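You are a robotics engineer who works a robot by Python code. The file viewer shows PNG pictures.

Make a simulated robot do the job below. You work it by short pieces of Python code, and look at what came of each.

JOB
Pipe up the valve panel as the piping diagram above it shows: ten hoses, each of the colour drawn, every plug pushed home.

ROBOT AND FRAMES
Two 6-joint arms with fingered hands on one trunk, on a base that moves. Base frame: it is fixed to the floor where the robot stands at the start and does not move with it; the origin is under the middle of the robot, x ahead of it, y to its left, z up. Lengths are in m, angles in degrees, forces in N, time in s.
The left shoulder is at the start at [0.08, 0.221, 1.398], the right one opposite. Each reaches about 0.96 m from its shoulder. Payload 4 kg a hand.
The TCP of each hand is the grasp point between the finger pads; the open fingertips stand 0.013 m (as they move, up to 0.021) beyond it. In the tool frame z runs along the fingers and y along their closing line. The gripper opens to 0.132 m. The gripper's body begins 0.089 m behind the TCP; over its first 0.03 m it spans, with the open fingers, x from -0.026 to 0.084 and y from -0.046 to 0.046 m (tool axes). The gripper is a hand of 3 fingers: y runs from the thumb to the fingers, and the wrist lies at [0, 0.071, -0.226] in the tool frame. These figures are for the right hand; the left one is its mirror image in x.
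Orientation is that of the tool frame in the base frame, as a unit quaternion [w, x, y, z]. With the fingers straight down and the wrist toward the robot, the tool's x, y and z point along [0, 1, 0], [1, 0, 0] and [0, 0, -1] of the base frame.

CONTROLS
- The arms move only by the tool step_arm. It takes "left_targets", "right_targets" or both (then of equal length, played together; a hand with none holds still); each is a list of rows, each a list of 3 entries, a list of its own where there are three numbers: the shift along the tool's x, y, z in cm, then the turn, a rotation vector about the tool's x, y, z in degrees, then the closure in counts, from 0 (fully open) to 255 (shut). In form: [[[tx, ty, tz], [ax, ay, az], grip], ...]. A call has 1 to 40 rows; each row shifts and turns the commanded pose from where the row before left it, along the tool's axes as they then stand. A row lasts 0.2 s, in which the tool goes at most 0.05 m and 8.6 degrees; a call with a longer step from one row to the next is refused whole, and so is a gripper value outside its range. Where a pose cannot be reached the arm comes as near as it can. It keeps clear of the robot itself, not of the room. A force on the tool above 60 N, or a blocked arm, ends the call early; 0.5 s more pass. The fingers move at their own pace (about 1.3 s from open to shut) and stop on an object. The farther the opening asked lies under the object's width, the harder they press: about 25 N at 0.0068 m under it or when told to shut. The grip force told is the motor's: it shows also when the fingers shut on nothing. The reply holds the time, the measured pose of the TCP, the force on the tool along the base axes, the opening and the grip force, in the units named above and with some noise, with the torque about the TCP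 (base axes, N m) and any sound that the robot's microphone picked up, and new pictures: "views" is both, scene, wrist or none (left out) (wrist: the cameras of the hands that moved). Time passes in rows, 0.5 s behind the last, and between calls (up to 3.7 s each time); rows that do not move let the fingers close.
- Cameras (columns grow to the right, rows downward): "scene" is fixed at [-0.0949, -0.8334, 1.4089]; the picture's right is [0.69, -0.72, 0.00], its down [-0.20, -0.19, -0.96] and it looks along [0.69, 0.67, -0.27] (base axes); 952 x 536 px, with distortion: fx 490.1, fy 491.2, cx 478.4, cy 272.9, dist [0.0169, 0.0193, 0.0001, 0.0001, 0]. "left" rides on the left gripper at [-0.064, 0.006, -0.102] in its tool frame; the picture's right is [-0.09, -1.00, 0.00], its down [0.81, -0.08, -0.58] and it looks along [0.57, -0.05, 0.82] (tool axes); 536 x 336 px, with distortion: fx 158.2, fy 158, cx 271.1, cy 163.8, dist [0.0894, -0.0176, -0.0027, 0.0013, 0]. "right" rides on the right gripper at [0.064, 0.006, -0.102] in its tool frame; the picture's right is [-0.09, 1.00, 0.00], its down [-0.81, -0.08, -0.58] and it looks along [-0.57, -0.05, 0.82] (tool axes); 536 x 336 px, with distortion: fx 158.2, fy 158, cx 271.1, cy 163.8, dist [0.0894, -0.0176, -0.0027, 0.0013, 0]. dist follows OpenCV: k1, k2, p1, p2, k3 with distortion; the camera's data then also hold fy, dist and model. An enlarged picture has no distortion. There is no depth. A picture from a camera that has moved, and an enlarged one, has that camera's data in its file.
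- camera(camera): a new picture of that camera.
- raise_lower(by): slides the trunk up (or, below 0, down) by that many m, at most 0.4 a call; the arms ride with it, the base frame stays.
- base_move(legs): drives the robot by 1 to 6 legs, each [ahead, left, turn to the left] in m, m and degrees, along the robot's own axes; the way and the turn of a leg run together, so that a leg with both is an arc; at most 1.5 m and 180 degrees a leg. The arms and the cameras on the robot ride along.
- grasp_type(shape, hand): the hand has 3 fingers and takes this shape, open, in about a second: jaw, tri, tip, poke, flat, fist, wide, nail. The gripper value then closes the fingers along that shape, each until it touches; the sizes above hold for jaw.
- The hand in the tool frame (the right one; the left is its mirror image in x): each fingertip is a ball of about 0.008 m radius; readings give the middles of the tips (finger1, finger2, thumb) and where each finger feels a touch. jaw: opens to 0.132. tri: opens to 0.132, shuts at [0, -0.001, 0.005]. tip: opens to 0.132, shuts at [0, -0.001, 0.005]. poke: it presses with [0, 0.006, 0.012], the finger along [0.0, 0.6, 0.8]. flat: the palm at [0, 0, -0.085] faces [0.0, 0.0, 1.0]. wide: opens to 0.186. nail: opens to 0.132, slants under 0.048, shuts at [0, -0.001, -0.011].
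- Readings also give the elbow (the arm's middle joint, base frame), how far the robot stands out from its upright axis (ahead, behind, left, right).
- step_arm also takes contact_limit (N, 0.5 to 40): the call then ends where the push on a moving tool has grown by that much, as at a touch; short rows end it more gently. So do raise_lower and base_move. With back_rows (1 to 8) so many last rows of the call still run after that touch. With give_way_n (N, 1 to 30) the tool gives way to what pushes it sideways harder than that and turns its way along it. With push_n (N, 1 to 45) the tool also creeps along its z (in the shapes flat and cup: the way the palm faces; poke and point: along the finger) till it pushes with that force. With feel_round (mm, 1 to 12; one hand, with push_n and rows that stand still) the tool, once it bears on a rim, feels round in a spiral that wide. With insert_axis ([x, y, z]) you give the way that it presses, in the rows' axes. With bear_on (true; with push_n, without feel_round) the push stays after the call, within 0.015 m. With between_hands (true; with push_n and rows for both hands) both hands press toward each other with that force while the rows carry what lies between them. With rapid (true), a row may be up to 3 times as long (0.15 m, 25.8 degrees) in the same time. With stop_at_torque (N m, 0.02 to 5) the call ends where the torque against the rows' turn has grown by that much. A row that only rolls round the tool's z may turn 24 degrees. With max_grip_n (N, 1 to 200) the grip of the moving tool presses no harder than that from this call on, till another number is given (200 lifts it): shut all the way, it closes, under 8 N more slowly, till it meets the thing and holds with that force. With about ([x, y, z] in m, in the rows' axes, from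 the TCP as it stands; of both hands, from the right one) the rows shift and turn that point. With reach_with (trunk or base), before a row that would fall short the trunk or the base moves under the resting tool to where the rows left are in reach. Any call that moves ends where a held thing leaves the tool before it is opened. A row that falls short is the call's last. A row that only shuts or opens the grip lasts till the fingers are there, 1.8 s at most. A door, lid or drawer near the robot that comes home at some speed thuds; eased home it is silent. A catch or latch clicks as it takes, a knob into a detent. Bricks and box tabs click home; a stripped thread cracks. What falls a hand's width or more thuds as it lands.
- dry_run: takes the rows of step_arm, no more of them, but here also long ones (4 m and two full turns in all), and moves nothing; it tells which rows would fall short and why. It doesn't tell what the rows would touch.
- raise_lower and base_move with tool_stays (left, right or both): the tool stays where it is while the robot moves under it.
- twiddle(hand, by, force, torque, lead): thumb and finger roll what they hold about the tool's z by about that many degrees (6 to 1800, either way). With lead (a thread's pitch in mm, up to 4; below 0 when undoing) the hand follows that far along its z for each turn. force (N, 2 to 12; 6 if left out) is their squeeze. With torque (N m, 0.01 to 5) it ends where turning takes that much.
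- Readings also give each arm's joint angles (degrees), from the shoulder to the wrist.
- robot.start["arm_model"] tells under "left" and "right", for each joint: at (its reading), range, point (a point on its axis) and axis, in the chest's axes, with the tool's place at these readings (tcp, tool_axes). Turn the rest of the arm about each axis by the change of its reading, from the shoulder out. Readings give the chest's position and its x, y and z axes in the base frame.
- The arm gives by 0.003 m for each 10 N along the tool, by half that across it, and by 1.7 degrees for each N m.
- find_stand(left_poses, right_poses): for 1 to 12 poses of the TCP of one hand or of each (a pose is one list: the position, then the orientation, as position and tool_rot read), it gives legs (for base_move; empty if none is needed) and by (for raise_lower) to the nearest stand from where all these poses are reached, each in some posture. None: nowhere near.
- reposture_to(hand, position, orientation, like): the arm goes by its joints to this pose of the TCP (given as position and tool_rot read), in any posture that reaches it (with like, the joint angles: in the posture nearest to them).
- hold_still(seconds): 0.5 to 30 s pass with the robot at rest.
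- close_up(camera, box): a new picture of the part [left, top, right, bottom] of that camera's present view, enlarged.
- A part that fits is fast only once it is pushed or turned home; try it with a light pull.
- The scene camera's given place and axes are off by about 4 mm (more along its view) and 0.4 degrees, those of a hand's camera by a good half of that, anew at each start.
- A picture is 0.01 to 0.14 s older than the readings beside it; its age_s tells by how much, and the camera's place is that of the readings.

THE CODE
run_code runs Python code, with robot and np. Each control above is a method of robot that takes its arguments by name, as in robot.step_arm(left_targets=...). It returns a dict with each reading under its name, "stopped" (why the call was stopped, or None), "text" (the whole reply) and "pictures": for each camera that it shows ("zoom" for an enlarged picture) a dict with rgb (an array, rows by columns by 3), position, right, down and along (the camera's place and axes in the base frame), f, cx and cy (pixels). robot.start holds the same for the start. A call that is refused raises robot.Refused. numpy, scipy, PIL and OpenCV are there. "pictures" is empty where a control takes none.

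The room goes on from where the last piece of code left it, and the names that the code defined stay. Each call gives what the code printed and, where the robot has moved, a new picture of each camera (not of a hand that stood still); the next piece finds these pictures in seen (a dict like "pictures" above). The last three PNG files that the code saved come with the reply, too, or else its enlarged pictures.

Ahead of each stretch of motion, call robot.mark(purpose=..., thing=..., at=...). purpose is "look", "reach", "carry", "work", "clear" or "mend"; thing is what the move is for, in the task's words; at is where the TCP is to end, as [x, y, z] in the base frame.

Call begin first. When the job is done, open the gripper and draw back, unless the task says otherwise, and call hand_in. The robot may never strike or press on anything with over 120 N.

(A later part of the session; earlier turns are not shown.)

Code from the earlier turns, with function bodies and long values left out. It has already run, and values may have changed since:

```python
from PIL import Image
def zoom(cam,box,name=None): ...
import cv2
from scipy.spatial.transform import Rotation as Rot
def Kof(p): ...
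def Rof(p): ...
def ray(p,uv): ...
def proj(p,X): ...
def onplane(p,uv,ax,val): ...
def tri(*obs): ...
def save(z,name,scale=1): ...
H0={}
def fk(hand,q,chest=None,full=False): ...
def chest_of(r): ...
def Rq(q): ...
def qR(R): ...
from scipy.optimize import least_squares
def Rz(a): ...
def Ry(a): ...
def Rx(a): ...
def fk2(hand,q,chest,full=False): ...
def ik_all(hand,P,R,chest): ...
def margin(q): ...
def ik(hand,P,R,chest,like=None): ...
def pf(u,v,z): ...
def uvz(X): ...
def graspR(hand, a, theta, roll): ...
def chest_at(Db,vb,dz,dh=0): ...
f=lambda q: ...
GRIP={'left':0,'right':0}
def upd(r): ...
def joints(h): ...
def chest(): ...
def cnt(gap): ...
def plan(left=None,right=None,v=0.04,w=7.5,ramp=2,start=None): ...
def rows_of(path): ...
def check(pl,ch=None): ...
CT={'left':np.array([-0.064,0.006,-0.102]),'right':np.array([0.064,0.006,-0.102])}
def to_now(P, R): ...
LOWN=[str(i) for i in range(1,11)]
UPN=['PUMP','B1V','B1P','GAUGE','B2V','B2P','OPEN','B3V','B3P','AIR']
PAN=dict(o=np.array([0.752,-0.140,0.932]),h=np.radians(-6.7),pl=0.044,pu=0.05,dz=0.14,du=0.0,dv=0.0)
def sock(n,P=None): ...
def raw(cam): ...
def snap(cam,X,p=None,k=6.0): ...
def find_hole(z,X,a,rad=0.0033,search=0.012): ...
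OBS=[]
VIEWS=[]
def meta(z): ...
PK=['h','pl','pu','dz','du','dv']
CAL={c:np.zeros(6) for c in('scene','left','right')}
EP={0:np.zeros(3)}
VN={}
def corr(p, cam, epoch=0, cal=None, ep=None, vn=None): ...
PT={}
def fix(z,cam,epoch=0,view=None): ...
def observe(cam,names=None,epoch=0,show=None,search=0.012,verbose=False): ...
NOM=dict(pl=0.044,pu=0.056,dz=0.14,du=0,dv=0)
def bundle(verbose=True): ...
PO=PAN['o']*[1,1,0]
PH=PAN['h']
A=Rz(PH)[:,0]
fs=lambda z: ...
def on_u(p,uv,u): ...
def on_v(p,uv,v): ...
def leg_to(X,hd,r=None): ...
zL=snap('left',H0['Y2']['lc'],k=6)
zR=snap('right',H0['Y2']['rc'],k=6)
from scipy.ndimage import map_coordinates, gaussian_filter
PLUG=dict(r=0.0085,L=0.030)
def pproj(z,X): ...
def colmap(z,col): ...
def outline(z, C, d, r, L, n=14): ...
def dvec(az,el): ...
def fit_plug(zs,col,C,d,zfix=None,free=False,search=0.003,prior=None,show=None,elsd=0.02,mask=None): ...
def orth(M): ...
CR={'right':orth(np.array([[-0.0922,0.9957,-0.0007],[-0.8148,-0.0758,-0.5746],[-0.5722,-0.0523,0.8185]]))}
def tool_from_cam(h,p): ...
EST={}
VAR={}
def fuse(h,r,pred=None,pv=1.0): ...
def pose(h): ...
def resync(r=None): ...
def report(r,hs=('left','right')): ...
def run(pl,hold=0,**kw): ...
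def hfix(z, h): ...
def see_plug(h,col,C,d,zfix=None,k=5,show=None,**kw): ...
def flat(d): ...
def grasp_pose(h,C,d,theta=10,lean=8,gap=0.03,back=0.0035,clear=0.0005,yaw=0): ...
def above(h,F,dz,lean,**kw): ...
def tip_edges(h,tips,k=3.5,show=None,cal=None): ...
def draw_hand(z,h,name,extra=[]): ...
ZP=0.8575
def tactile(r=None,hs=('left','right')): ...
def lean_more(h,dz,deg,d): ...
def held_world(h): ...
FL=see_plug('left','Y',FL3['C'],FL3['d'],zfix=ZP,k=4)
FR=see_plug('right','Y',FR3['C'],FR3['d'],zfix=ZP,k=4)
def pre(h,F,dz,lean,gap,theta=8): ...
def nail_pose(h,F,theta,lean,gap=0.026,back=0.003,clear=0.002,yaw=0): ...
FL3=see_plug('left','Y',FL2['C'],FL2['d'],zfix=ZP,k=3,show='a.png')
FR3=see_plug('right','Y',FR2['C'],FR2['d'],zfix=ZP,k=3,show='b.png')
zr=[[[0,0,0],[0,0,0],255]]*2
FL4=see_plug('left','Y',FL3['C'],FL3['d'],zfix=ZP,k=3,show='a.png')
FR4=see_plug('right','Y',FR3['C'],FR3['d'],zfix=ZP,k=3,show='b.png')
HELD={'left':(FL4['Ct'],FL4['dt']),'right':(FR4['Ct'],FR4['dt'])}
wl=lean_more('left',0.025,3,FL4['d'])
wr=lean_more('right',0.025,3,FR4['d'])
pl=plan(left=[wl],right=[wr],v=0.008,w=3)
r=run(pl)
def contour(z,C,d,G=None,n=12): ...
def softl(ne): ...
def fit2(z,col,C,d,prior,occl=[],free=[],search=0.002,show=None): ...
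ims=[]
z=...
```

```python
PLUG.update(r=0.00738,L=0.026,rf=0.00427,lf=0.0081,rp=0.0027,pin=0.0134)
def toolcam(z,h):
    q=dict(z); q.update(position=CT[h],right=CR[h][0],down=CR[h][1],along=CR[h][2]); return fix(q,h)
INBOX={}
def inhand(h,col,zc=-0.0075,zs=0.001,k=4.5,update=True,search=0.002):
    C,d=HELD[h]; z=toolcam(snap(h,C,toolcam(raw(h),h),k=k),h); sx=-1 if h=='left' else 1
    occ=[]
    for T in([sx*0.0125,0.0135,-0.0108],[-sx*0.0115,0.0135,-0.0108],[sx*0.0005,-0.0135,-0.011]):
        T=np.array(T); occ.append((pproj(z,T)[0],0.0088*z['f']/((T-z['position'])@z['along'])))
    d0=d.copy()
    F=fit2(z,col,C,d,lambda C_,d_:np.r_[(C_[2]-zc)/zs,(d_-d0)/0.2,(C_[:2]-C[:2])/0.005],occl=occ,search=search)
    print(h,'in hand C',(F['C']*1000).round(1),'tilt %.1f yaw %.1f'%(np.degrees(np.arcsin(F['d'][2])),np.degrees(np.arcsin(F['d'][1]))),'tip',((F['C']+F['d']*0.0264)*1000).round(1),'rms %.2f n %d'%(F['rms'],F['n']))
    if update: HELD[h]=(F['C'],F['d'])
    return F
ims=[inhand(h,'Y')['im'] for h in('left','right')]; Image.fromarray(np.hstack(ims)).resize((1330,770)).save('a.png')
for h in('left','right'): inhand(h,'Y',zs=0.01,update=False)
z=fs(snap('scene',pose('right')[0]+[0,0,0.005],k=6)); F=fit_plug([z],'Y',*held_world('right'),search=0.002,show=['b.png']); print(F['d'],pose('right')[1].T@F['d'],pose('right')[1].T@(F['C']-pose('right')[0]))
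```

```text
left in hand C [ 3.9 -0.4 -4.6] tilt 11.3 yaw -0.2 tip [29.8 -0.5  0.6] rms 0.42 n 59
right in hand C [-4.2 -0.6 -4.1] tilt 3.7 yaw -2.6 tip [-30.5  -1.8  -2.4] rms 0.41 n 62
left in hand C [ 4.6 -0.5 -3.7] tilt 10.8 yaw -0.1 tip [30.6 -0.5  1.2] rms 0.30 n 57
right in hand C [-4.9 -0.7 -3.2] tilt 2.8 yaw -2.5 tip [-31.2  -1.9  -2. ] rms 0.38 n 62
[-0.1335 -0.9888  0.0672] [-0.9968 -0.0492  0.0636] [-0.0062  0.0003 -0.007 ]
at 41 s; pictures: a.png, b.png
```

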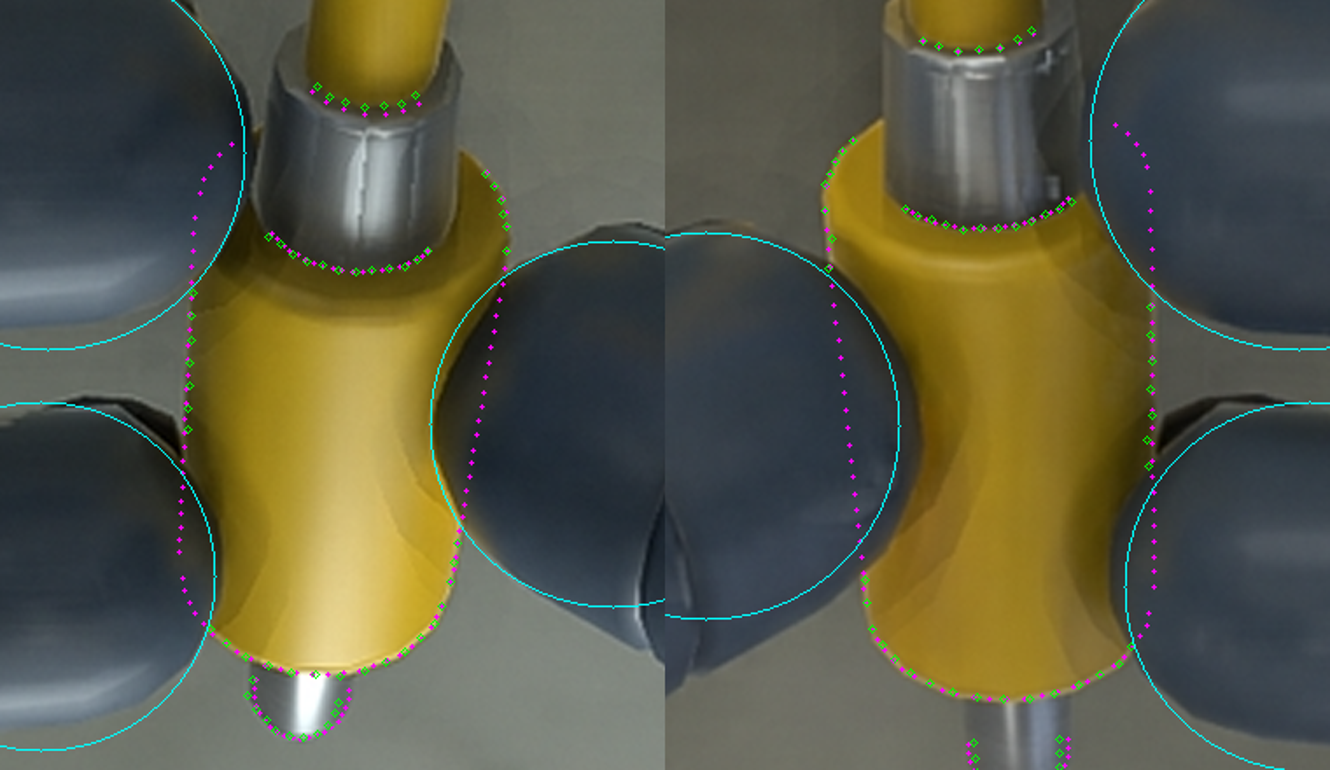

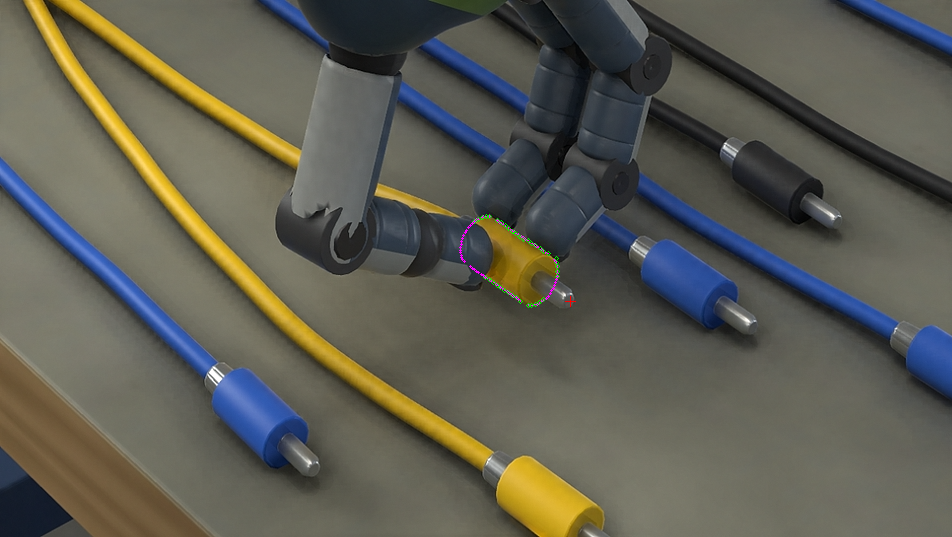

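```python
SPH=np.array([[0.012,0.0135,-0.011,0.008],[-0.012,0.0135,-0.011,0.008],[0,-0.0145,-0.012,0.008],[0.012,0.04,-0.013,0.0105],[-0.012,0.04,-0.013,0.0105],[0.012,0.062,-0.035,0.013],[-0.012,0.062,-0.035,0.013],[0.012,0.046,-0.062,0.012],[-0.012,0.046,-0.062,0.012],[0.012,0.03,-0.088,0.013],[-0.012,0.03,-0.088,0.013],
[0,-0.036,-0.021,0.008],[0,-0.056,-0.034,0.013],[0,-0.043,-0.06,0.012],[0,-0.03,-0.088,0.012],[0,-0.016,-0.112,0.026],[0,0.018,-0.115,0.028],[0,0.015,-0.145,0.028],[0.066,0.006,-0.104,0.018],[0,0.026,-0.172,0.03],[0,0.045,-0.195,0.03],[0,0.071,-0.226,0.042]])
SPN=['rtip','ftip','ttip','rdj','fdj','rk','fk','rp','fp','rroot','froot','tdj','tk','tp','troot','body1','body2','body3','cam','flange1','flange2','wrist']
FILLED=set()
def boxd(p,lo,hi): return np.linalg.norm(np.maximum(np.maximum(np.array(lo)-p,p-np.array(hi)),0),axis=-1)
def cyld(p,v,z,u0,u1,r):
    return np.hypot(np.maximum(np.hypot(p[:,1]-v,p[:,2]-z)-r,0),np.maximum(np.maximum(u0-p[:,0],p[:,0]-u1),0))
def clearance(h,P,R,ch=None,q=None,table=True):
    S=SPH.copy(); S[:,0]*=(-1 if h=='left' else 1); X=P+S[:,:3]@R.T; rr=S[:,3]; names=list(SPN)
    if q is not None:
        _,_,(sh,el,wr)=fk2(h,q,ch or chest(),True); X=np.vstack([X]+[wr+(el-wr)*t for t in(0.2,0.4,0.7,1)]); rr=np.r_[rr,0.04,0.04,0.05,0.06]; names+=['fore']*3+['elbow']
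    p=(X-PO)@Rz(PH)*[-1,1,1]; D={'plate':boxd(p,[-0.05,-0.3,0.85],[-0.042,0.3,1.45]),'lowblock':boxd(p,[-0.05,-0.23,0.911],[-0.0135,0.23,0.979]),'upblock':boxd(p,[-0.05,-0.278,1.053],[-0.0135,0.278,1.133]),
       'disc':boxd(p,[0.03,-0.75,0.85],[0.33,-0.40,0.945]),'sign':boxd(p,[-0.2,-0.8,0.85],[-0.03,-0.335,1.2])}
    if table: D['table']=boxd(p,[-0.36,-0.8,0.81],[0.378,0.32,0.85])
    for n in LOWN+UPN:
        s_=uvz(sock(n)); D['s'+n]=np.minimum(cyld(p,s_[1],s_[2],-0.014,0,0.009),cyld(p,s_[1],s_[2],-0.014,-0.007,0.0115))
        if n in FILLED: D['p'+n]=np.minimum(cyld(p,s_[1],s_[2],0,0.026,0.0075),cyld(p,s_[1],s_[2],0,0.036,0.005))
    return sorted([(round(float((d-rr).min())*1000,1),k,names[int((d-rr).argmin())]) for k,d in D.items()])
def check(pl,ch=None,table=True):
    ch=ch or chest(); cl={}
    for h,path in pl.items():
        q=joints(h); ms=[]; jump=0; best={}
        for i,(P,R,g) in enumerate(path):
            q2=ik(h,P,R,ch,q)
            if q2 is None: ms.append(-99); continue
            jump=max(jump,np.abs(q2-q).max()); q=q2; ms.append(round(margin(q)))
            for d,k,n in clearance(h,P,R,ch,q,table)[:4]:
                if k not in best or d<best[k][0]: best[k]=(d,k,n,i)
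        print(h,'rows',len(path)-1,'min margin',min(ms),'at',int(np.argmin(ms)),'jump %.0f'%jump,'end q',q.round(0),'clear',sorted(best.values())[:4])
    n=max(len(p) for p in pl.values()); md=9
    for i in range(n):
        XX=[]
        for h in('left','right'):
            P,R=(pl[h][i][:2] if h in pl else pose(h)); S=SPH.copy(); S[:,0]*=(-1 if h=='left' else 1); XX.append(P+S[:,:3]@R.T)
        md=min(md,(np.linalg.norm(XX[0][:,None]-XX[1][None],axis=2)-SPH[:,3][:,None]-SPH[:,3][None]).min())
    print('hands apart %.3f'%md)
def minrot(a,b):
    c=np.cross(a,b); s=np.linalg.norm(c); return np.eye(3) if s<1e-9 else Rot.from_rotvec(c/s*np.arctan2(s,a@b)).as_matrix()
def plug_pose(h,C,az,roll,el=0,extra=0,grip=255):
    # tool pose that puts the held plug's centre at C with its pin at azimuth az (panel frame); extra tilts the hand further back about the pin tip
    Ct,dt=HELD[h]; a=dvec(PH+np.radians(az),np.radians(el)); sx=np.array([1. if h=='left' else -1.,0,0])
    R=graspR(h,a,0,roll)@minrot(dt,sx); return (np.array(C)-R@Ct,R,grip)
ims=[inhand('left','Y',zc=-0.007,zs=0.0002)['im'],inhand('right','Y',zc=-0.0063,zs=0.0002)['im']]
def at_sock(h,n,gap,roll,**kw): return plug_pose(h,sock(n)-A*(gap+0.0264),0,roll,**kw)   # gap: pin tip to socket face
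for roll in(0,10,20,30,40):
    P,R,_=at_sock('right','B3P',-0.0134,roll); q=ik('right',P,R,chest()); print('R',roll,margin(q).round(),clearance('right',P,R,q=q)[:4])
for roll in(50,60,70,80,90):
    P,R,_=at_sock('left','10',-0.0134,roll); q=ik('left',P,R,chest()); print('L',roll,margin(q).round(),clearance('left',P,R,q=q)[:4])
WL=[plug_pose('left',pf(0.275,0.205,0.93),78,20),plug_pose('left',pf(0.23,0.14,0.985),48,42),plug_pose('left',pf(0.17,0.09,0.99),15,62)]
WRt=[plug_pose('right',pf(0.258,-0.235,0.93),-80,20),plug_pose('right',pf(0.17,-0.21,1.03),-42,30),at_sock('right','B3P',0.03,20)]
pl=plan(left=WL,right=WRt,v=0.025,w=6); check(pl)
print(robot.dry_run(left_targets=rows_of(pl['left']),right_targets=rows_of(pl['right']))['text'])
```

```text
left in hand C [ 2.2 -0.1 -6.9] tilt 12.3 yaw -0.6 tip [28.  -0.3 -1.3] rms 0.38 n 51
right in hand C [-2.7 -0.4 -6.1] tilt 5.4 yaw -2.6 tip [-28.9  -1.6  -3.6] rms 0.52 n 57
R 0 8.0 [(-0.3, 'sB3V', 'fdj'), (0.0, 'sB3P', 'ftip'), (9.2, 'upblock', 'fdj'), (11.5, 'sAIR', 'tk')]
R 10 9.0 [(0.0, 'sB3P', 'ftip'), (4.4, 'sB3V', 'fdj'), (5.2, 'sAIR', 'tk'), (9.2, 'upblock', 'fdj')]
R 20 11.0 [(0.0, 'sB3P', 'ftip'), (2.8, 'sAIR', 'tk'), (9.2, 'upblock', 'fdj'), (10.8, 'sB3V', 'fdj')]
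R 30 13.0 [(0.0, 'sB3P', 'ftip'), (2.8, 'sAIR', 'tk'), (9.2, 'upblock', 'fdj'), (17.7, 'sB3V', 'fdj')]
R 40 16.0 [(0.0, 'sB3P', 'ftip'), (4.0, 'sAIR', 'tk'), (9.2, 'upblock', 'fdj'), (24.3, 'sB3V', 'fdj')]
L 50 44.0 [(-0.6, 's10', 'ftip'), (8.1, 'lowblock', 'fdj'), (13.9, 's9', 'tdj'), (16.6, 's8', 'tp')]
L 60 41.0 [(-0.6, 's10', 'ftip'), (8.1, 'lowblock', 'fdj'), (18.4, 's8', 'tp'), (18.4, 's9', 'tdj')]
L 70 31.0 [(-0.6, 's10', 'ftip'), (8.1, 'lowblock', 'fdj'), (14.2, 's8', 'body1'), (20.3, 's7', 'body1')]
Traceback (most recent call last):
  File "code39", line 49, in <module>
    P,R,_=at_sock('left','10',-0.0134,roll); q=ik('left',P,R,chest()); print('L',roll,margin(q).round(),clearance('left',P,R,q=q)[:4])
                                                                                      ~~~~~~^^^
  File "code9", line 36, in margin
    def margin(q): return min(min(q[i]-RNG[i,0],RNG[i,1]-q[i]) for i in IDX)
                          ~~~^^^^^^^^^^^^^^^^^^^^^^^^^^^^^^^^^^^^^^^^^^^^^^^
  File "code9", line 36, in <genexpr>
    def margin(q): return min(min(q[i]-RNG[i,0],RNG[i,1]-q[i]) for i in IDX)
                                  ~^^^
TypeError: 'NoneType' object is not subscriptable
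at 41 s; pictures: 253_zoom.png, 255_zoom.png
```

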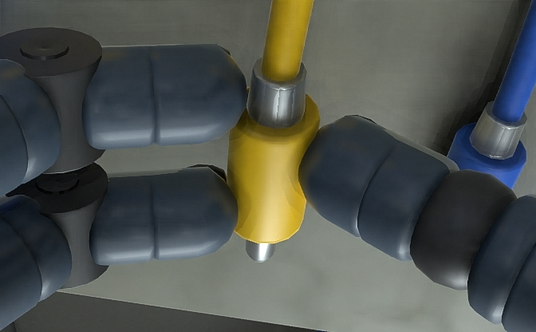

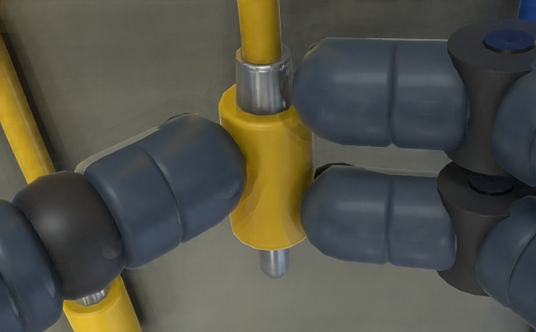

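```python
WL=[plug_pose('left',pf(0.275,0.205,0.93),78,20),plug_pose('left',pf(0.23,0.14,0.985),48,40),plug_pose('left',pf(0.17,0.09,0.99),15,58)]
WRt=[plug_pose('right',pf(0.258,-0.235,0.93),-80,20),plug_pose('right',pf(0.17,-0.21,1.03),-42,27),at_sock('right','B3P',0.03,12)]
pl=plan(left=WL,right=WRt,v=0.025,w=6); check(pl)
def dry(pl):
    rows={h+'_targets':rows_of(p) for h,p in pl.items()}
    if len(next(iter(rows.values())))>40: print('long'); return True
    t=robot.dry_run(**rows)['text']; ok='every row is in reach' in t
    if not ok: print(t)
    return ok
if dry(pl):
    robot.mark(purpose='carry',thing='yellow hose',at=WRt[-1][0].tolist())
    r=run(pl); tactile()
    ims=[inhand('left','Y',zc=-0.007,zs=0.0002)['im'],inhand('right','Y',zc=-0.0063,zs=0.0002)['im']]; Image.fromarray(np.hstack(ims)).save('a.png')
    observe('left',show='b.png'); observe('right',show='c.png')
```

```text
left rows 20 min margin 3 at 0 jump 6 end q [ 14. -15.   0. 103.  17. -78. -82.] clear [(26.0, 'table', 'ttip', 0), (152.2, 'sGAUGE', 'fk', 20), (158.8, 'sB2V', 'fdj', 20), (159.6, 'sB1P', 'fk', 20)]
right rows 20 min margin 1 at 13 jump 7 end q [ -15.   13.    0.   96.  -30. -108.  -84.] clear [(24.7, 'table', 'ttip', 0), (40.6, 'sB3P', 'ftip', 20), (41.3, 'sB3V', 'fdj', 20), (46.7, 'sAIR', 'tk', 20)]
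hands apart 0.222
t 45.2 stopped None chest z 1.5838 ['left_touch: [[-0.0064, 0.0054, -0.0047], [0.0146, 0.0068, -0.0059], [-0.0001, -0.0074, -0.01]]', 'right_touch: [[0.0087, 0.0062, -0.0041], [-0.0076, 0.0052, -0.0053], [0.0, -0.0071, -0.0093]]', "left joints allow a turn about the tool's z of: [70.0, -70.0]", "right joints allow a turn about the tool's z of: [10.0, -90.0]"]
  left uvz [0.169 0.085 0.987] F [0.3, -0.4, -0.9] M [0.0, -0.02, -0.01] gap 0.0096 gf 4.3 q [14.6, -16.1, 0.0, 104.2, 17.6, -77.8, -82.7]
  right uvz [ 0.0581 -0.1937  1.0699] F [0.1, 0.2, 0.0] M [-0.01, -0.03, 0.01] gap 0.0074 gf 6.2 q [-15.7, 12.3, 0.0, 97.4, -30.4, -108.6, -84.1]
  err left [0.2 1.1 0.8] mm 0.39 deg
  err right [0.5 0.6 1.4] mm 0.52 deg
  left gf 4.3 gap 0.0096 touch [[-0.0064, 0.0054, -0.0047], [0.0146, 0.0068, -0.0059], [-0.0001, -0.0074, -0.01]]
  right gf 6.2 gap 0.0074 touch [[0.0087, 0.0062, -0.0041], [-0.0076, 0.0052, -0.0053], [0.0, -0.0071, -0.0093]]
left in hand C [ 2.7 -0.9 -6.9] tilt 4.2 yaw 0.0 tip [29.  -0.9 -5. ] rms 0.36 n 45
right in hand C [-2.5 -0.6 -6.1] tilt 4.7 yaw -2.3 tip [-28.8  -1.6  -4. ] rms 0.40 n 54
left view 4 ['1', '2', '3', '7', '8', '9', '10', 'OPEN', 'B3V', 'B3P']
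right view 5 ['1', '2', '3', '4', '5', '6', '7', '8', '9', '10', 'GAUGE', 'B2V', 'B2P', 'B3P', 'AIR']
at 45 s; pictures: scene, right, left, a.png, b.png, c.png
```

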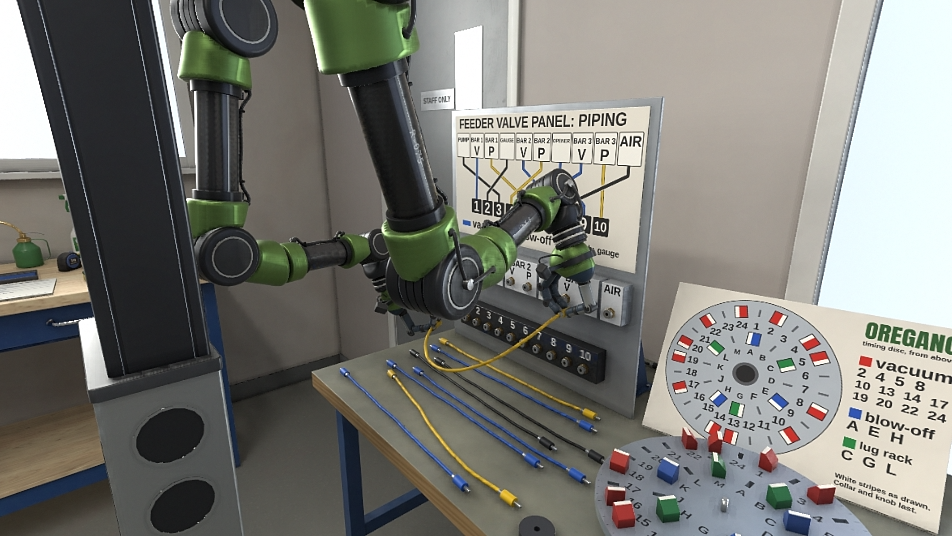

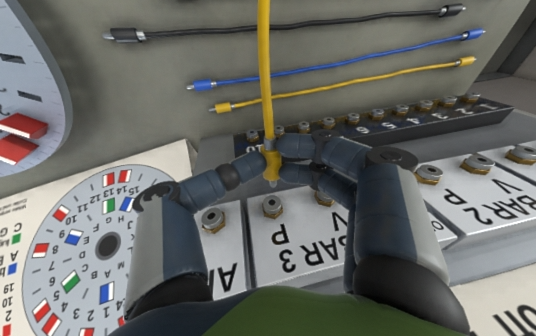

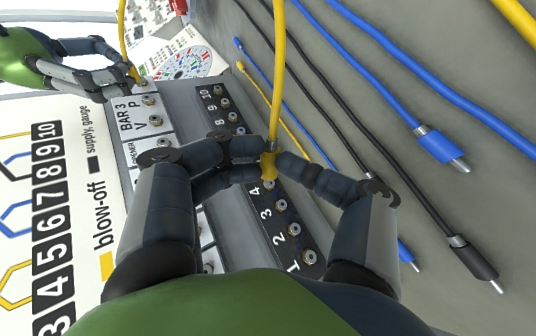

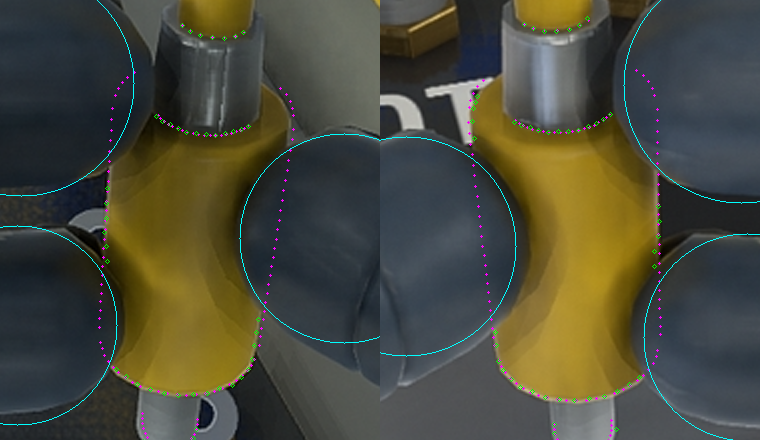

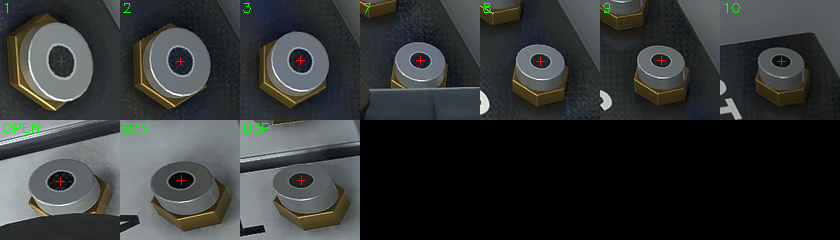

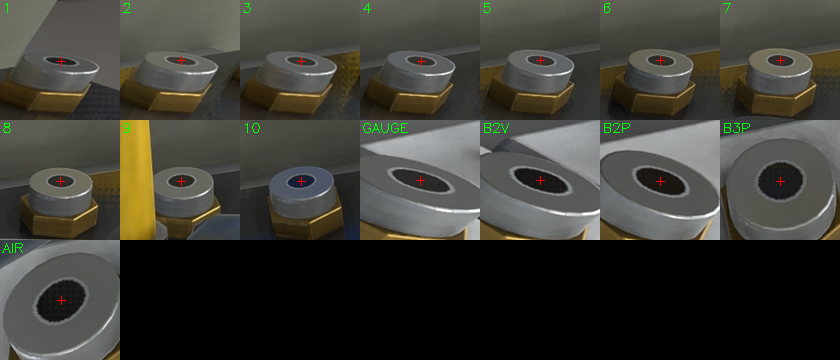

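```python
CALPRIOR={'left':np.array([0.0015,0.0012,-0.0045,0,0,0]),'right':np.array([-0.0005,0.001,-0.0005,0,0,0])}
def bundle(verbose=True,nfev=30):
    eps=sorted({v['epoch'] for v in VIEWS if v['epoch']}); vs=sorted({o['view'] for o in OBS if VIEWS[o['view']]['cam']!='scene'}); pts=sorted(PT)
    x0=np.r_[PAN['o'],[PAN[k] for k in PK],CAL['scene'],CAL['left'],CAL['right'],np.ravel([EP.get(e,np.zeros(3)) for e in eps]),np.ravel([VN.get(v,np.zeros(6)) for v in vs]),np.ravel([PT[k] for k in pts])]
    def unpack(x):
        P=dict(o=x[:3],**dict(zip(PK,x[3:9]))); cal=dict(scene=x[9:15],left=x[15:21],right=x[21:27]); i=27
        ep={0:np.zeros(3)}; ep.update({e:x[i+3*j:i+3*j+3] for j,e in enumerate(eps)}); i+=3*len(eps)
        vn={v:x[i+6*j:i+6*j+6] for j,v in enumerate(vs)}; i+=6*len(vs)
        return P,cal,ep,vn,{k:x[i+3*j:i+3*j+3] for j,k in enumerate(pts)}
    used=sorted({o['view'] for o in OBS}); grp={i:[o for o in OBS if o['view']==i] for i in used}
    XY={i:np.array([o['xy'] for o in g]) for i,g in grp.items()}
    SG={i:np.array([o.get('sg',0.0001 if VIEWS[i]['cam']=='scene' else 0.0005*(1+o['xy']@o['xy'])) for o in g])[:,None] for i,g in grp.items()}
    def res(x):
        P,cal,ep,vn,pt=unpack(x); pt=dict(pt); pt.update({n:sock(n,P) for n in LOWN+UPN}); out=[]
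        for i in used:
            c,R=corr(VIEWS[i]['p'],VIEWS[i]['cam'],0,cal[VIEWS[i]['cam']],ep[VIEWS[i]['epoch']],vn.get(i))
            y=(np.array([pt[o['name']] for o in grp[i]])-c)@R.T; out.append(((y[:,:2]/y[:,2:]-XY[i])/SG[i]).ravel())
        out+= [cal['scene']/np.r_[0.004,0.004,0.006,[0.007]*3]]+[(cal[h]-CALPRIOR[h])/np.r_[0.0015,0.0015,0.001,[0.004]*3] for h in('left','right')]+[[(P[k]-v)/0.00002 for k,v in NOM.items()],[(P['o'][2]-0.935)/0.001]]
        out+=[ep[e]/[0.01,0.01,0.01] for e in eps]+[vn[v]/np.r_[[VIEWS[v].get('ps',0.0008)]*3,[0.0008]*3] for v in vs]
        return np.concatenate(out)
    s=least_squares(res,x0,x_scale=0.001,loss='soft_l1',f_scale=2.5,max_nfev=nfev); P,cal,ep,vn,pt=unpack(s.x)
    PAN.update(P); CAL.update(cal); EP.update(ep); VN.update(vn); PT.update(pt)
    sd=np.sqrt(np.diag(np.linalg.inv(s.jac.T@s.jac)))
    global PO,PH,A
    PO=PAN['o']*[1,1,0]; PH=PAN['h']; A=Rz(PH)[:,0]
    if verbose:
        rr=s.fun[:2*len(OBS)]; print('rms',rr.std().round(2),'max',np.abs(rr).max().round(1),'o',P['o'],'+-',sd[:3],'h %.2f +-%.2f'%(np.degrees(P['h']),np.degrees(sd[3])))
        for j,c in enumerate(cal): print(c,(cal[c][:3]*1000).round(1),np.degrees(cal[c][3:]).round(2),'+-',(sd[9+6*j:12+6*j]*1000).round(1))
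        for e in eps: print('epoch',e,(ep[e][:2]*1000).round(1),np.degrees(ep[e][2]).round(2))
        print('view noise mm',{v:(vn[v][:3]*1000).round(1).tolist() for v in vs[-4:]})
bundle()
def set_from_view(h,vid):
    # tool pose from the sockets seen in that view
    p=VIEWS[vid]['p']; o,R=corr(p,h,0,vn=VN[vid]); Q=Rot.from_rotvec(CAL[h][3:]).as_matrix(); R0=Q.T@R; o0=o-R0.T@CAL[h][:3]
    Rt=R0.T@CR[h]; Pt=o0-Rt@CT[h]; print(h,'pose by sockets minus filter',((Pt-EST[h][0])*1000).round(1),'%.2f deg'%np.degrees(Rot.from_matrix(EST[h][1].T@Rt).magnitude())); EST[h]=(Pt,Rt); VAR[h]=0.0002**2
set_from_view('left',4); set_from_view('right',5)
for h in('left','right'): inhand(h,'Y',zc=-0.0063,zs=0.0002)
C,d=held_world('right')
zl=hfix(snap('left',C,hfix(raw('left'),'left'),k=6),'left'); zs_=fs(snap('scene',C,fs(raw('scene')),k=12))
def mark_plug(z,C,d,extra=[]):
    k=2 if z['rgb'].shape[1]<700 else 1; im=cv2.resize(z['rgb'],None,fx=k,fy=k,interpolation=cv2.INTER_CUBIC); T=lambda p:tuple(int(round((a+0.5)*k-0.5)) for a in p)
    for p in contour(z,C,d,n=14)[0]: cv2.circle(im,T(p),1,(255,0,255),-1)
    for X in extra: cv2.drawMarker(im,T(pproj(z,X)[0]),(255,0,0),cv2.MARKER_CROSS,10,1)
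    return im
Image.fromarray(mark_plug(zl,C,d,[sock('B3P')])).save('a.png'); Image.fromarray(mark_plug(zs_,C,d,[sock('B3P'),sock('AIR')])).save('b.png')
print('tip rel socket',(uvz(C+d*0.0264)-uvz(sock('B3P')))*1000,'dir',Rz(PH).T@d)
```

```text
rms 0.26 max 0.8 o [ 0.7383 -0.1418  0.9349] +- [0.0007 0.0009 0.0007] h -6.14 +-0.12
scene [-0.7  3.4 -7.3] [-0.05  0.43  0.13] +- [2.  0.9 0.8]
left [ 2.1  2.1 -4.4] [ 0.07  0.01 -0.08] +- [1.  1.  0.8]
right [-0.6  2.3 -0.6] [ 0.01  0.07 -0.05] +- [0.8 0.8 0.7]
view noise mm {1: [-0.1, -0.1, 0.2], 4: [0.2, 0.2, -0.1], 5: [0.1, -0.0, 0.1]}
left pose by sockets minus filter [0.7 0.9 0.1] 0.02 deg
right pose by sockets minus filter [ 0.8 -0.2 -0.4] 0.07 deg
left in hand C [ 4.1 -1.  -6.2] tilt 3.4 yaw 0.3 tip [30.5 -0.9 -4.6] rms 0.55 n 51
right in hand C [-3.7 -0.8 -6.2] tilt 4.2 yaw -2.3 tip [-30.   -1.8  -4.2] rms 0.34 n 51
tip rel socket [24.9796  2.0277  1.5368] dir [ 0.9995 -0.008   0.029 ]
at 45 s; pictures: a.png, b.png
```

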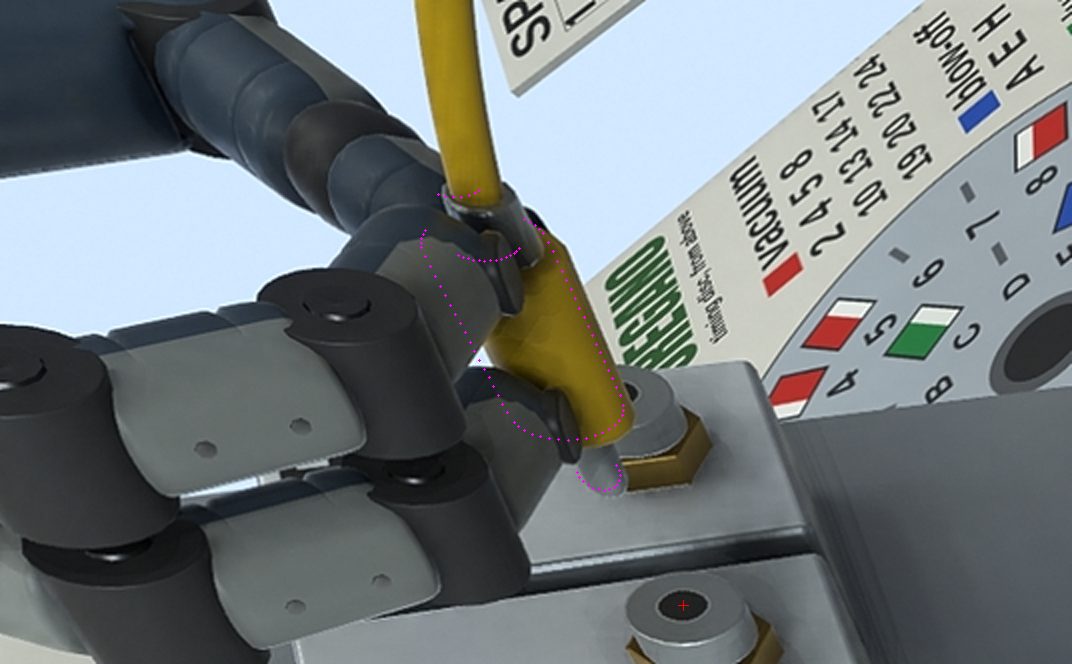

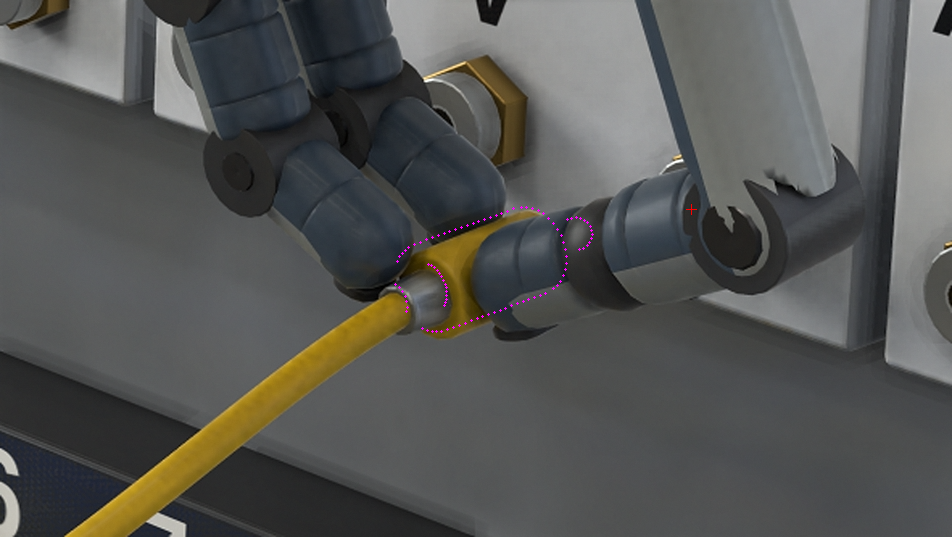

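```python
def fit3(views,col,C,d,prior,search=0.002,show=None):
    # views: list of (picture, occluding circles, allowed contour parts, weight)
    V=[(z,colmap(z,col),gaussian_filter(z['rgb'].astype(float),(0.8,0.8,0)),oc,parts,wt) for z,oc,parts,wt in views]
    d0=d/np.linalg.norm(d); b1=np.cross(d0,V[0][0]['along']); b1/=np.linalg.norm(b1); b2=np.cross(b1,d0)
    x=np.r_[C,0,0]; D=lambda x:(d0+x[3]*b1+x[4]*b2)/np.linalg.norm(d0+x[3]*b1+x[4]*b2)
    for sr in(search,search*0.7,0.001,0.0007,0.0005):
        E=[]
        for z,m,a,occl,parts,wt in V:
            px=z['f']/((C-z['position'])@z['along']); uv,N,K=contour(z,x[:3],D(x)); w=max(2.5,sr*px); t=np.arange(-w-2,w+2.01,0.5); e=[]
            for i,(p,nv) in enumerate(zip(uv,N)):
                if K[i] not in parts or (K[i]<5 and any(np.linalg.norm(p-c)<rr for c,rr in occl)): continue
                q=p+np.outer(t,nv)
                if q.min()<1 or q[:,0].max()>m.shape[1]-2 or q[:,1].max()>m.shape[0]-2: continue
                if K[i]<7:
                    pr=np.clip(map_coordinates(m,[q[:,1],q[:,0]],order=1),-0.3,1.3); g=pr[:-8]-pr[8:]; j=int(np.argmax(g*(pr[:-8]>0.45)))
                    if g[j]<0.2 or pr[j]<0.45: continue
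                else:
                    if sr>0.0015: continue
                    pr=np.array([map_coordinates(a[...,c],[q[:,1],q[:,0]],order=1) for c in range(3)]); dd=pr[:,:-8]-pr[:,8:]
                    g=np.abs(dd[2]-dd[0])*2+np.minimum(np.abs(dd.mean(0)),30)*0.6; j=int(np.argmax(g))
                    if g[j]<10: continue
                if j==0 or j==len(g)-1: continue
                den=g[j-1]-2*g[j]+g[j+1]; off=0.5*(g[j-1]-g[j+1])/den if den<0 else 0
                e.append((i,p+(t[j+4]+0.5*np.clip(off,-1,1))*nv))
            ii=[i for i,b in e]; E.append((ii,np.array([b for i,b in e]).reshape(-1,2),np.where(K[ii]==7,2,1)*max(0.8,sr*px*0.15)/wt))
        def res(x):
            out=[]
            for v,(ii,pp,sg) in zip(V,E):
                uv,N,_=contour(v[0],x[:3],D(x)); out.append(((pp-uv[ii])*N[ii]).sum(1)/sg)
            return np.r_[np.concatenate(out),prior(x[:3],D(x))]
        ne=sum(len(e[0]) for e in E); s=least_squares(res,x,x_scale=np.r_[[0.001]*3,0.02,0.02],loss=softl(ne),max_nfev=25); x=s.x
    ims=[]
    for v,(ii,pp,sg) in zip(V,E):
        z=v[0]; k=2*950/0.115/(z['f']/((C-z['position'])@z['along']))*0.5; k=min(k,3.5); im=cv2.resize(z['rgb'],None,fx=k,fy=k,interpolation=cv2.INTER_CUBIC); T=lambda p:tuple(int(round((a+0.5)*k-0.5)) for a in p)
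        for p in contour(z,x[:3],D(x),n=16)[0]: cv2.circle(im,T(p),1,(255,0,255),-1)
        for b in pp: cv2.circle(im,T(b),2,(0,255,0),1)
        c=T(pproj(z,x[:3]+D(x)*0.003)[0]); ims.append(cv2.copyMakeBorder(im,400,400,400,400,0)[c[1]+400-190:c[1]+400+190,c[0]+400-170:c[0]+400+170])
    im=np.hstack(ims)
    if show: Image.fromarray(im).save(show)
    return dict(C=x[:3],d=D(x),n=[len(e[0]) for e in E],rms=float(np.median(np.abs(s.fun[:ne]))) if ne else 99,im=im)
OTHER={'left':'right','right':'left'}
def inhand(h,col,zc=-0.0045,zs=0.001,k=4.5,update=True,search=0.002,side=[],parts=range(8)):
    P,R=pose(h); Ct,dt=HELD[h]; C,d=held_world(h); z=hfix(snap(h,C,hfix(raw(h),h),k=k),h); sx=-1 if h=='left' else 1
    TT=[P+R@np.array(T) for T in([sx*0.012,0.0125,-0.0108],[-sx*0.012,0.0125,-0.0108],[0,-0.013,-0.011])]
    oc=lambda z,TT,r=0.0088:[(pproj(z,T)[0],r*z['f']/((T-z['position'])@z['along'])) for T in TT if np.linalg.norm(T-z['position'])<np.linalg.norm(C-z['position'])+0.012]
    views=[(z,oc(z,TT),parts,1)]
    for c in side:
        fx=(lambda q:fs(q)) if c=='scene' else (lambda q:hfix(q,c)); z2=fx(snap(c,C,fx(raw(c)),k=6))
        views.append((z2,oc(z2,[T for T in TT if np.linalg.norm(T-z2['position'])<np.linalg.norm(C-z2['position'])+0.003],0.011),range(8),1))
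    def prior(C_,d_):
        c=R.T@(C_-P); return np.r_[(c[2]-zc)/zs,(d_-d)/0.2,(c[:2]-Ct[:2])/0.005]
    F=fit3(views,col,C,d,prior,search=search); c=R.T@(F['C']-P); dd=R.T@F['d']
    print(h,'in hand C',(c*1000).round(1),'tilt %.1f yaw %.1f'%(np.degrees(np.arcsin(dd[2])),np.degrees(np.arcsin(dd[1]))),'tip',((c+dd*0.0264)*1000).round(1),'rms %.2f'%F['rms'],F['n'])
    if update: HELD[h]=(c,dd)
    return F
HELD['right']=(np.array([-0.005,-0.0008,-0.0045]),np.array([-0.999,-0.04,0.03]))
F1=inhand('right','Y',zs=0.01,update=False); F2=inhand('right','Y',zs=0.01,side=['left'],update=False); F3=inhand('right','Y',zs=0.01,side=['left','scene'])
Image.fromarray(F3['im']).resize((1530,570)).save('a.png')
HELD['left']=(np.array([0.005,-0.0008,-0.0045]),np.array([0.999,0,0.03]))
F4=inhand('left','Y',zs=0.01); Image.fromarray(F4['im']).resize((680,760)).save('b.png')
```

```text
right in hand C [-5.8 -1.  -3.4] tilt 1.4 yaw -2.2 tip [-32.2  -2.   -2.8] rms 0.46 [58]
right in hand C [-4.8 -0.7 -5. ] tilt 2.4 yaw -2.2 tip [-31.1  -1.7  -3.9] rms 0.54 [54, 54]
right in hand C [-4.8 -0.7 -5. ] tilt 2.3 yaw -2.0 tip [-31.2  -1.6  -3.9] rms 0.47 [56, 52, 48]
left in hand C [ 6.3 -1.1 -3.4] tilt 0.5 yaw 0.5 tip [32.7 -0.9 -3.2] rms 0.41 [57]
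at 45 s; pictures: a.png, b.png
```

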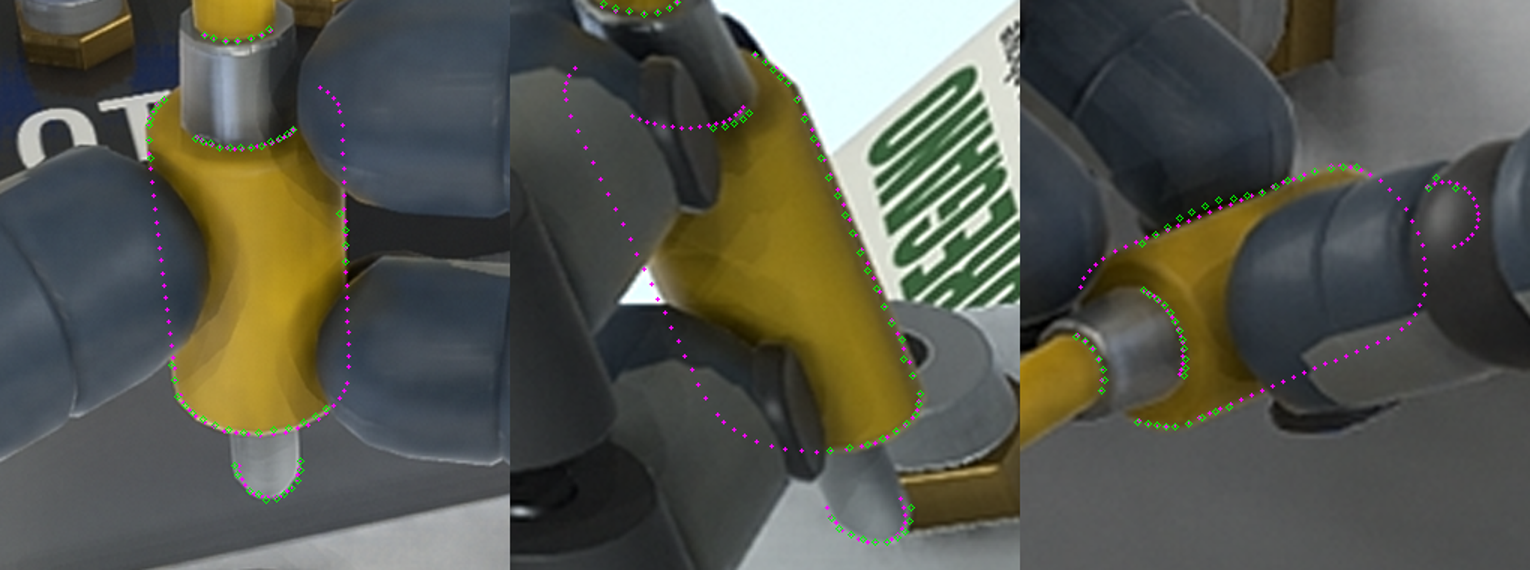

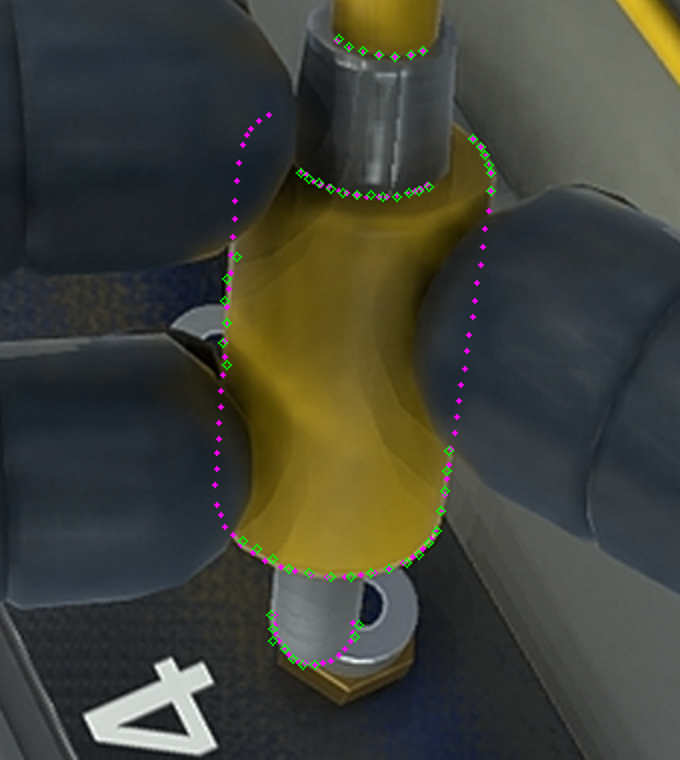

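```python
def relsock(h,n):
    C,d=held_world(h); e=(uvz(C+d*0.0264)-uvz(sock(n)))*1000; dd=Rz(PH).T@d
    print(h,n,'tip u,v,z mm',e.round(1),'az %.1f el %.1f'%(np.degrees(np.arctan2(dd[1],dd[0])),np.degrees(np.arcsin(dd[2])))); return e
def register(h,names=None,search=0.005,show=None):
    # pose of the hand from the sockets in its camera (panel and mounts fixed)
    P,R=pose(h); p=hfix(raw(h),h); H,W=p['rgb'].shape[:2]; got=[];xy=[];ims=[]
    cand=[]
    for n in names or LOWN+UPN:
        if n in FILLED: continue
        X=sock(n); c=Rof(p)@(X-p['position'])
        if c[2]<0.02 or np.hypot(c[0],c[1])/c[2]>1.9: continue
        u,v=proj(p,X)
        if 4<u<W-4 and 4<v<H-20: cand.append((np.linalg.norm(c),n,c[2]))
    for _,n,cz in sorted(cand):
        if len(got)>=9: break
        z=hfix(snap(h,sock(n),p,k=6.0 if cz>0.13 else 4.0),h); uv,sc=find_hole(z,sock(n),A,search=search)
        if uv is None or sc<0.85: continue
        got.append(n); xy.append([(uv[0]-z['cx'])/z['f'],(uv[1]-z['cy'])/z['f']])
    if not got: print(h,'no sockets seen'); return
    xy=np.array(xy); X=np.array([sock(n) for n in got]); o=p['position']; Rc=Rof(p); sg=0.0005*(1+(xy**2).sum(1))[:,None]; sd=np.sqrt(VAR[h]+0.0003**2)
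    def res(x):
        Q=Rot.from_rotvec(x[3:]).as_matrix(); y=(X-(P+x[:3]+Q@(o-P)))@(Rc@Q.T).T
        return np.r_[((y[:,:2]/y[:,2:]-xy)/sg).ravel(),x[:3]/sd,x[3:]/0.0012]
    s=least_squares(res,np.zeros(6),x_scale=0.001,loss=softl(2*len(got)),f_scale=2.0)
    EST[h]=(P+s.x[:3],Rot.from_rotvec(s.x[3:]).as_matrix()@R); VAR[h]=0.0002**2
    print(h,'registered',got,'shift',(s.x[:3]*1000).round(1),'%.2f deg'%np.degrees(np.linalg.norm(s.x[3:])),'max res %.1f'%np.abs(s.fun[:2*len(got)]).max())
pl=plan(right=[at_sock('right','B3P',0.012,12),at_sock('right','B3P',0.003,12)],v=0.008,w=2); check(pl)
r=run(pl); tactile(hs=['right'])
register('right'); register('left')
F=inhand('right','Y',zc=-0.005,zs=0.001,side=['left']); relsock('right','B3P'); Image.fromarray(F['im']).resize((1360,760)).save('a.png')
```

```text
right rows 5 min margin 6 at 2 jump 3 end q [ -14.   18.    0.   89.  -30. -109.  -86.] clear [(15.9, 'sB3P', 'ftip', 5), (17.9, 'sB3V', 'fdj', 5), (21.5, 'sAIR', 'tk', 5), (26.1, 'upblock', 'fk', 5)]
hands apart 0.223
t 46.8 stopped None chest z 1.5838 ['left_touch: [[-0.0073, 0.005, -0.0039], [0.0127, 0.0057, -0.0062], [0.0001, -0.0073, -0.0106]]', 'right_touch: [[0.0082, 0.0057, -0.0033], [-0.008, 0.0054, -0.0046], [-0.0005, -0.0076, -0.0092]]', "right joints allow a turn about the tool's z of: [10.0, -90.0]"]
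  right uvz [ 0.0343 -0.1942  1.0703] F [0.1, 0.7, 0.1] M [0.0, -0.01, -0.01] gap 0.0074 gf 5.9 q [-14.3, 17.2, 0.0, 90.8, -29.6, -109.3, -86.3]
  err right [-0.2  0.1  0.3] mm 0.19 deg
  right gf 5.9 gap 0.0074 touch [[0.0082, 0.0057, -0.0033], [-0.008, 0.0054, -0.0046], [-0.0005, -0.0076, -0.0092]]
right registered ['B3P', 'B2P', '10', '9', '8', 'B2V', '7', '6', '5'] shift [ 0.3  0.4 -0.5] 0.13 deg max res 1.8
left registered ['2', '3', '1', 'OPEN', '7', '8', 'B3V', '9', '10'] shift [ 0.1  0.2 -0. ] 0.03 deg max res 0.4
right in hand C [-4.8 -0.8 -4.8] tilt 2.4 yaw -2.2 tip [-31.2  -1.8  -3.7] rms 0.59 [55, 51]
right B3P tip u,v,z mm [ 3.   0.4 -0.3] az -0.1 el 0.1
at 47 s; pictures: scene, right, a.png
```

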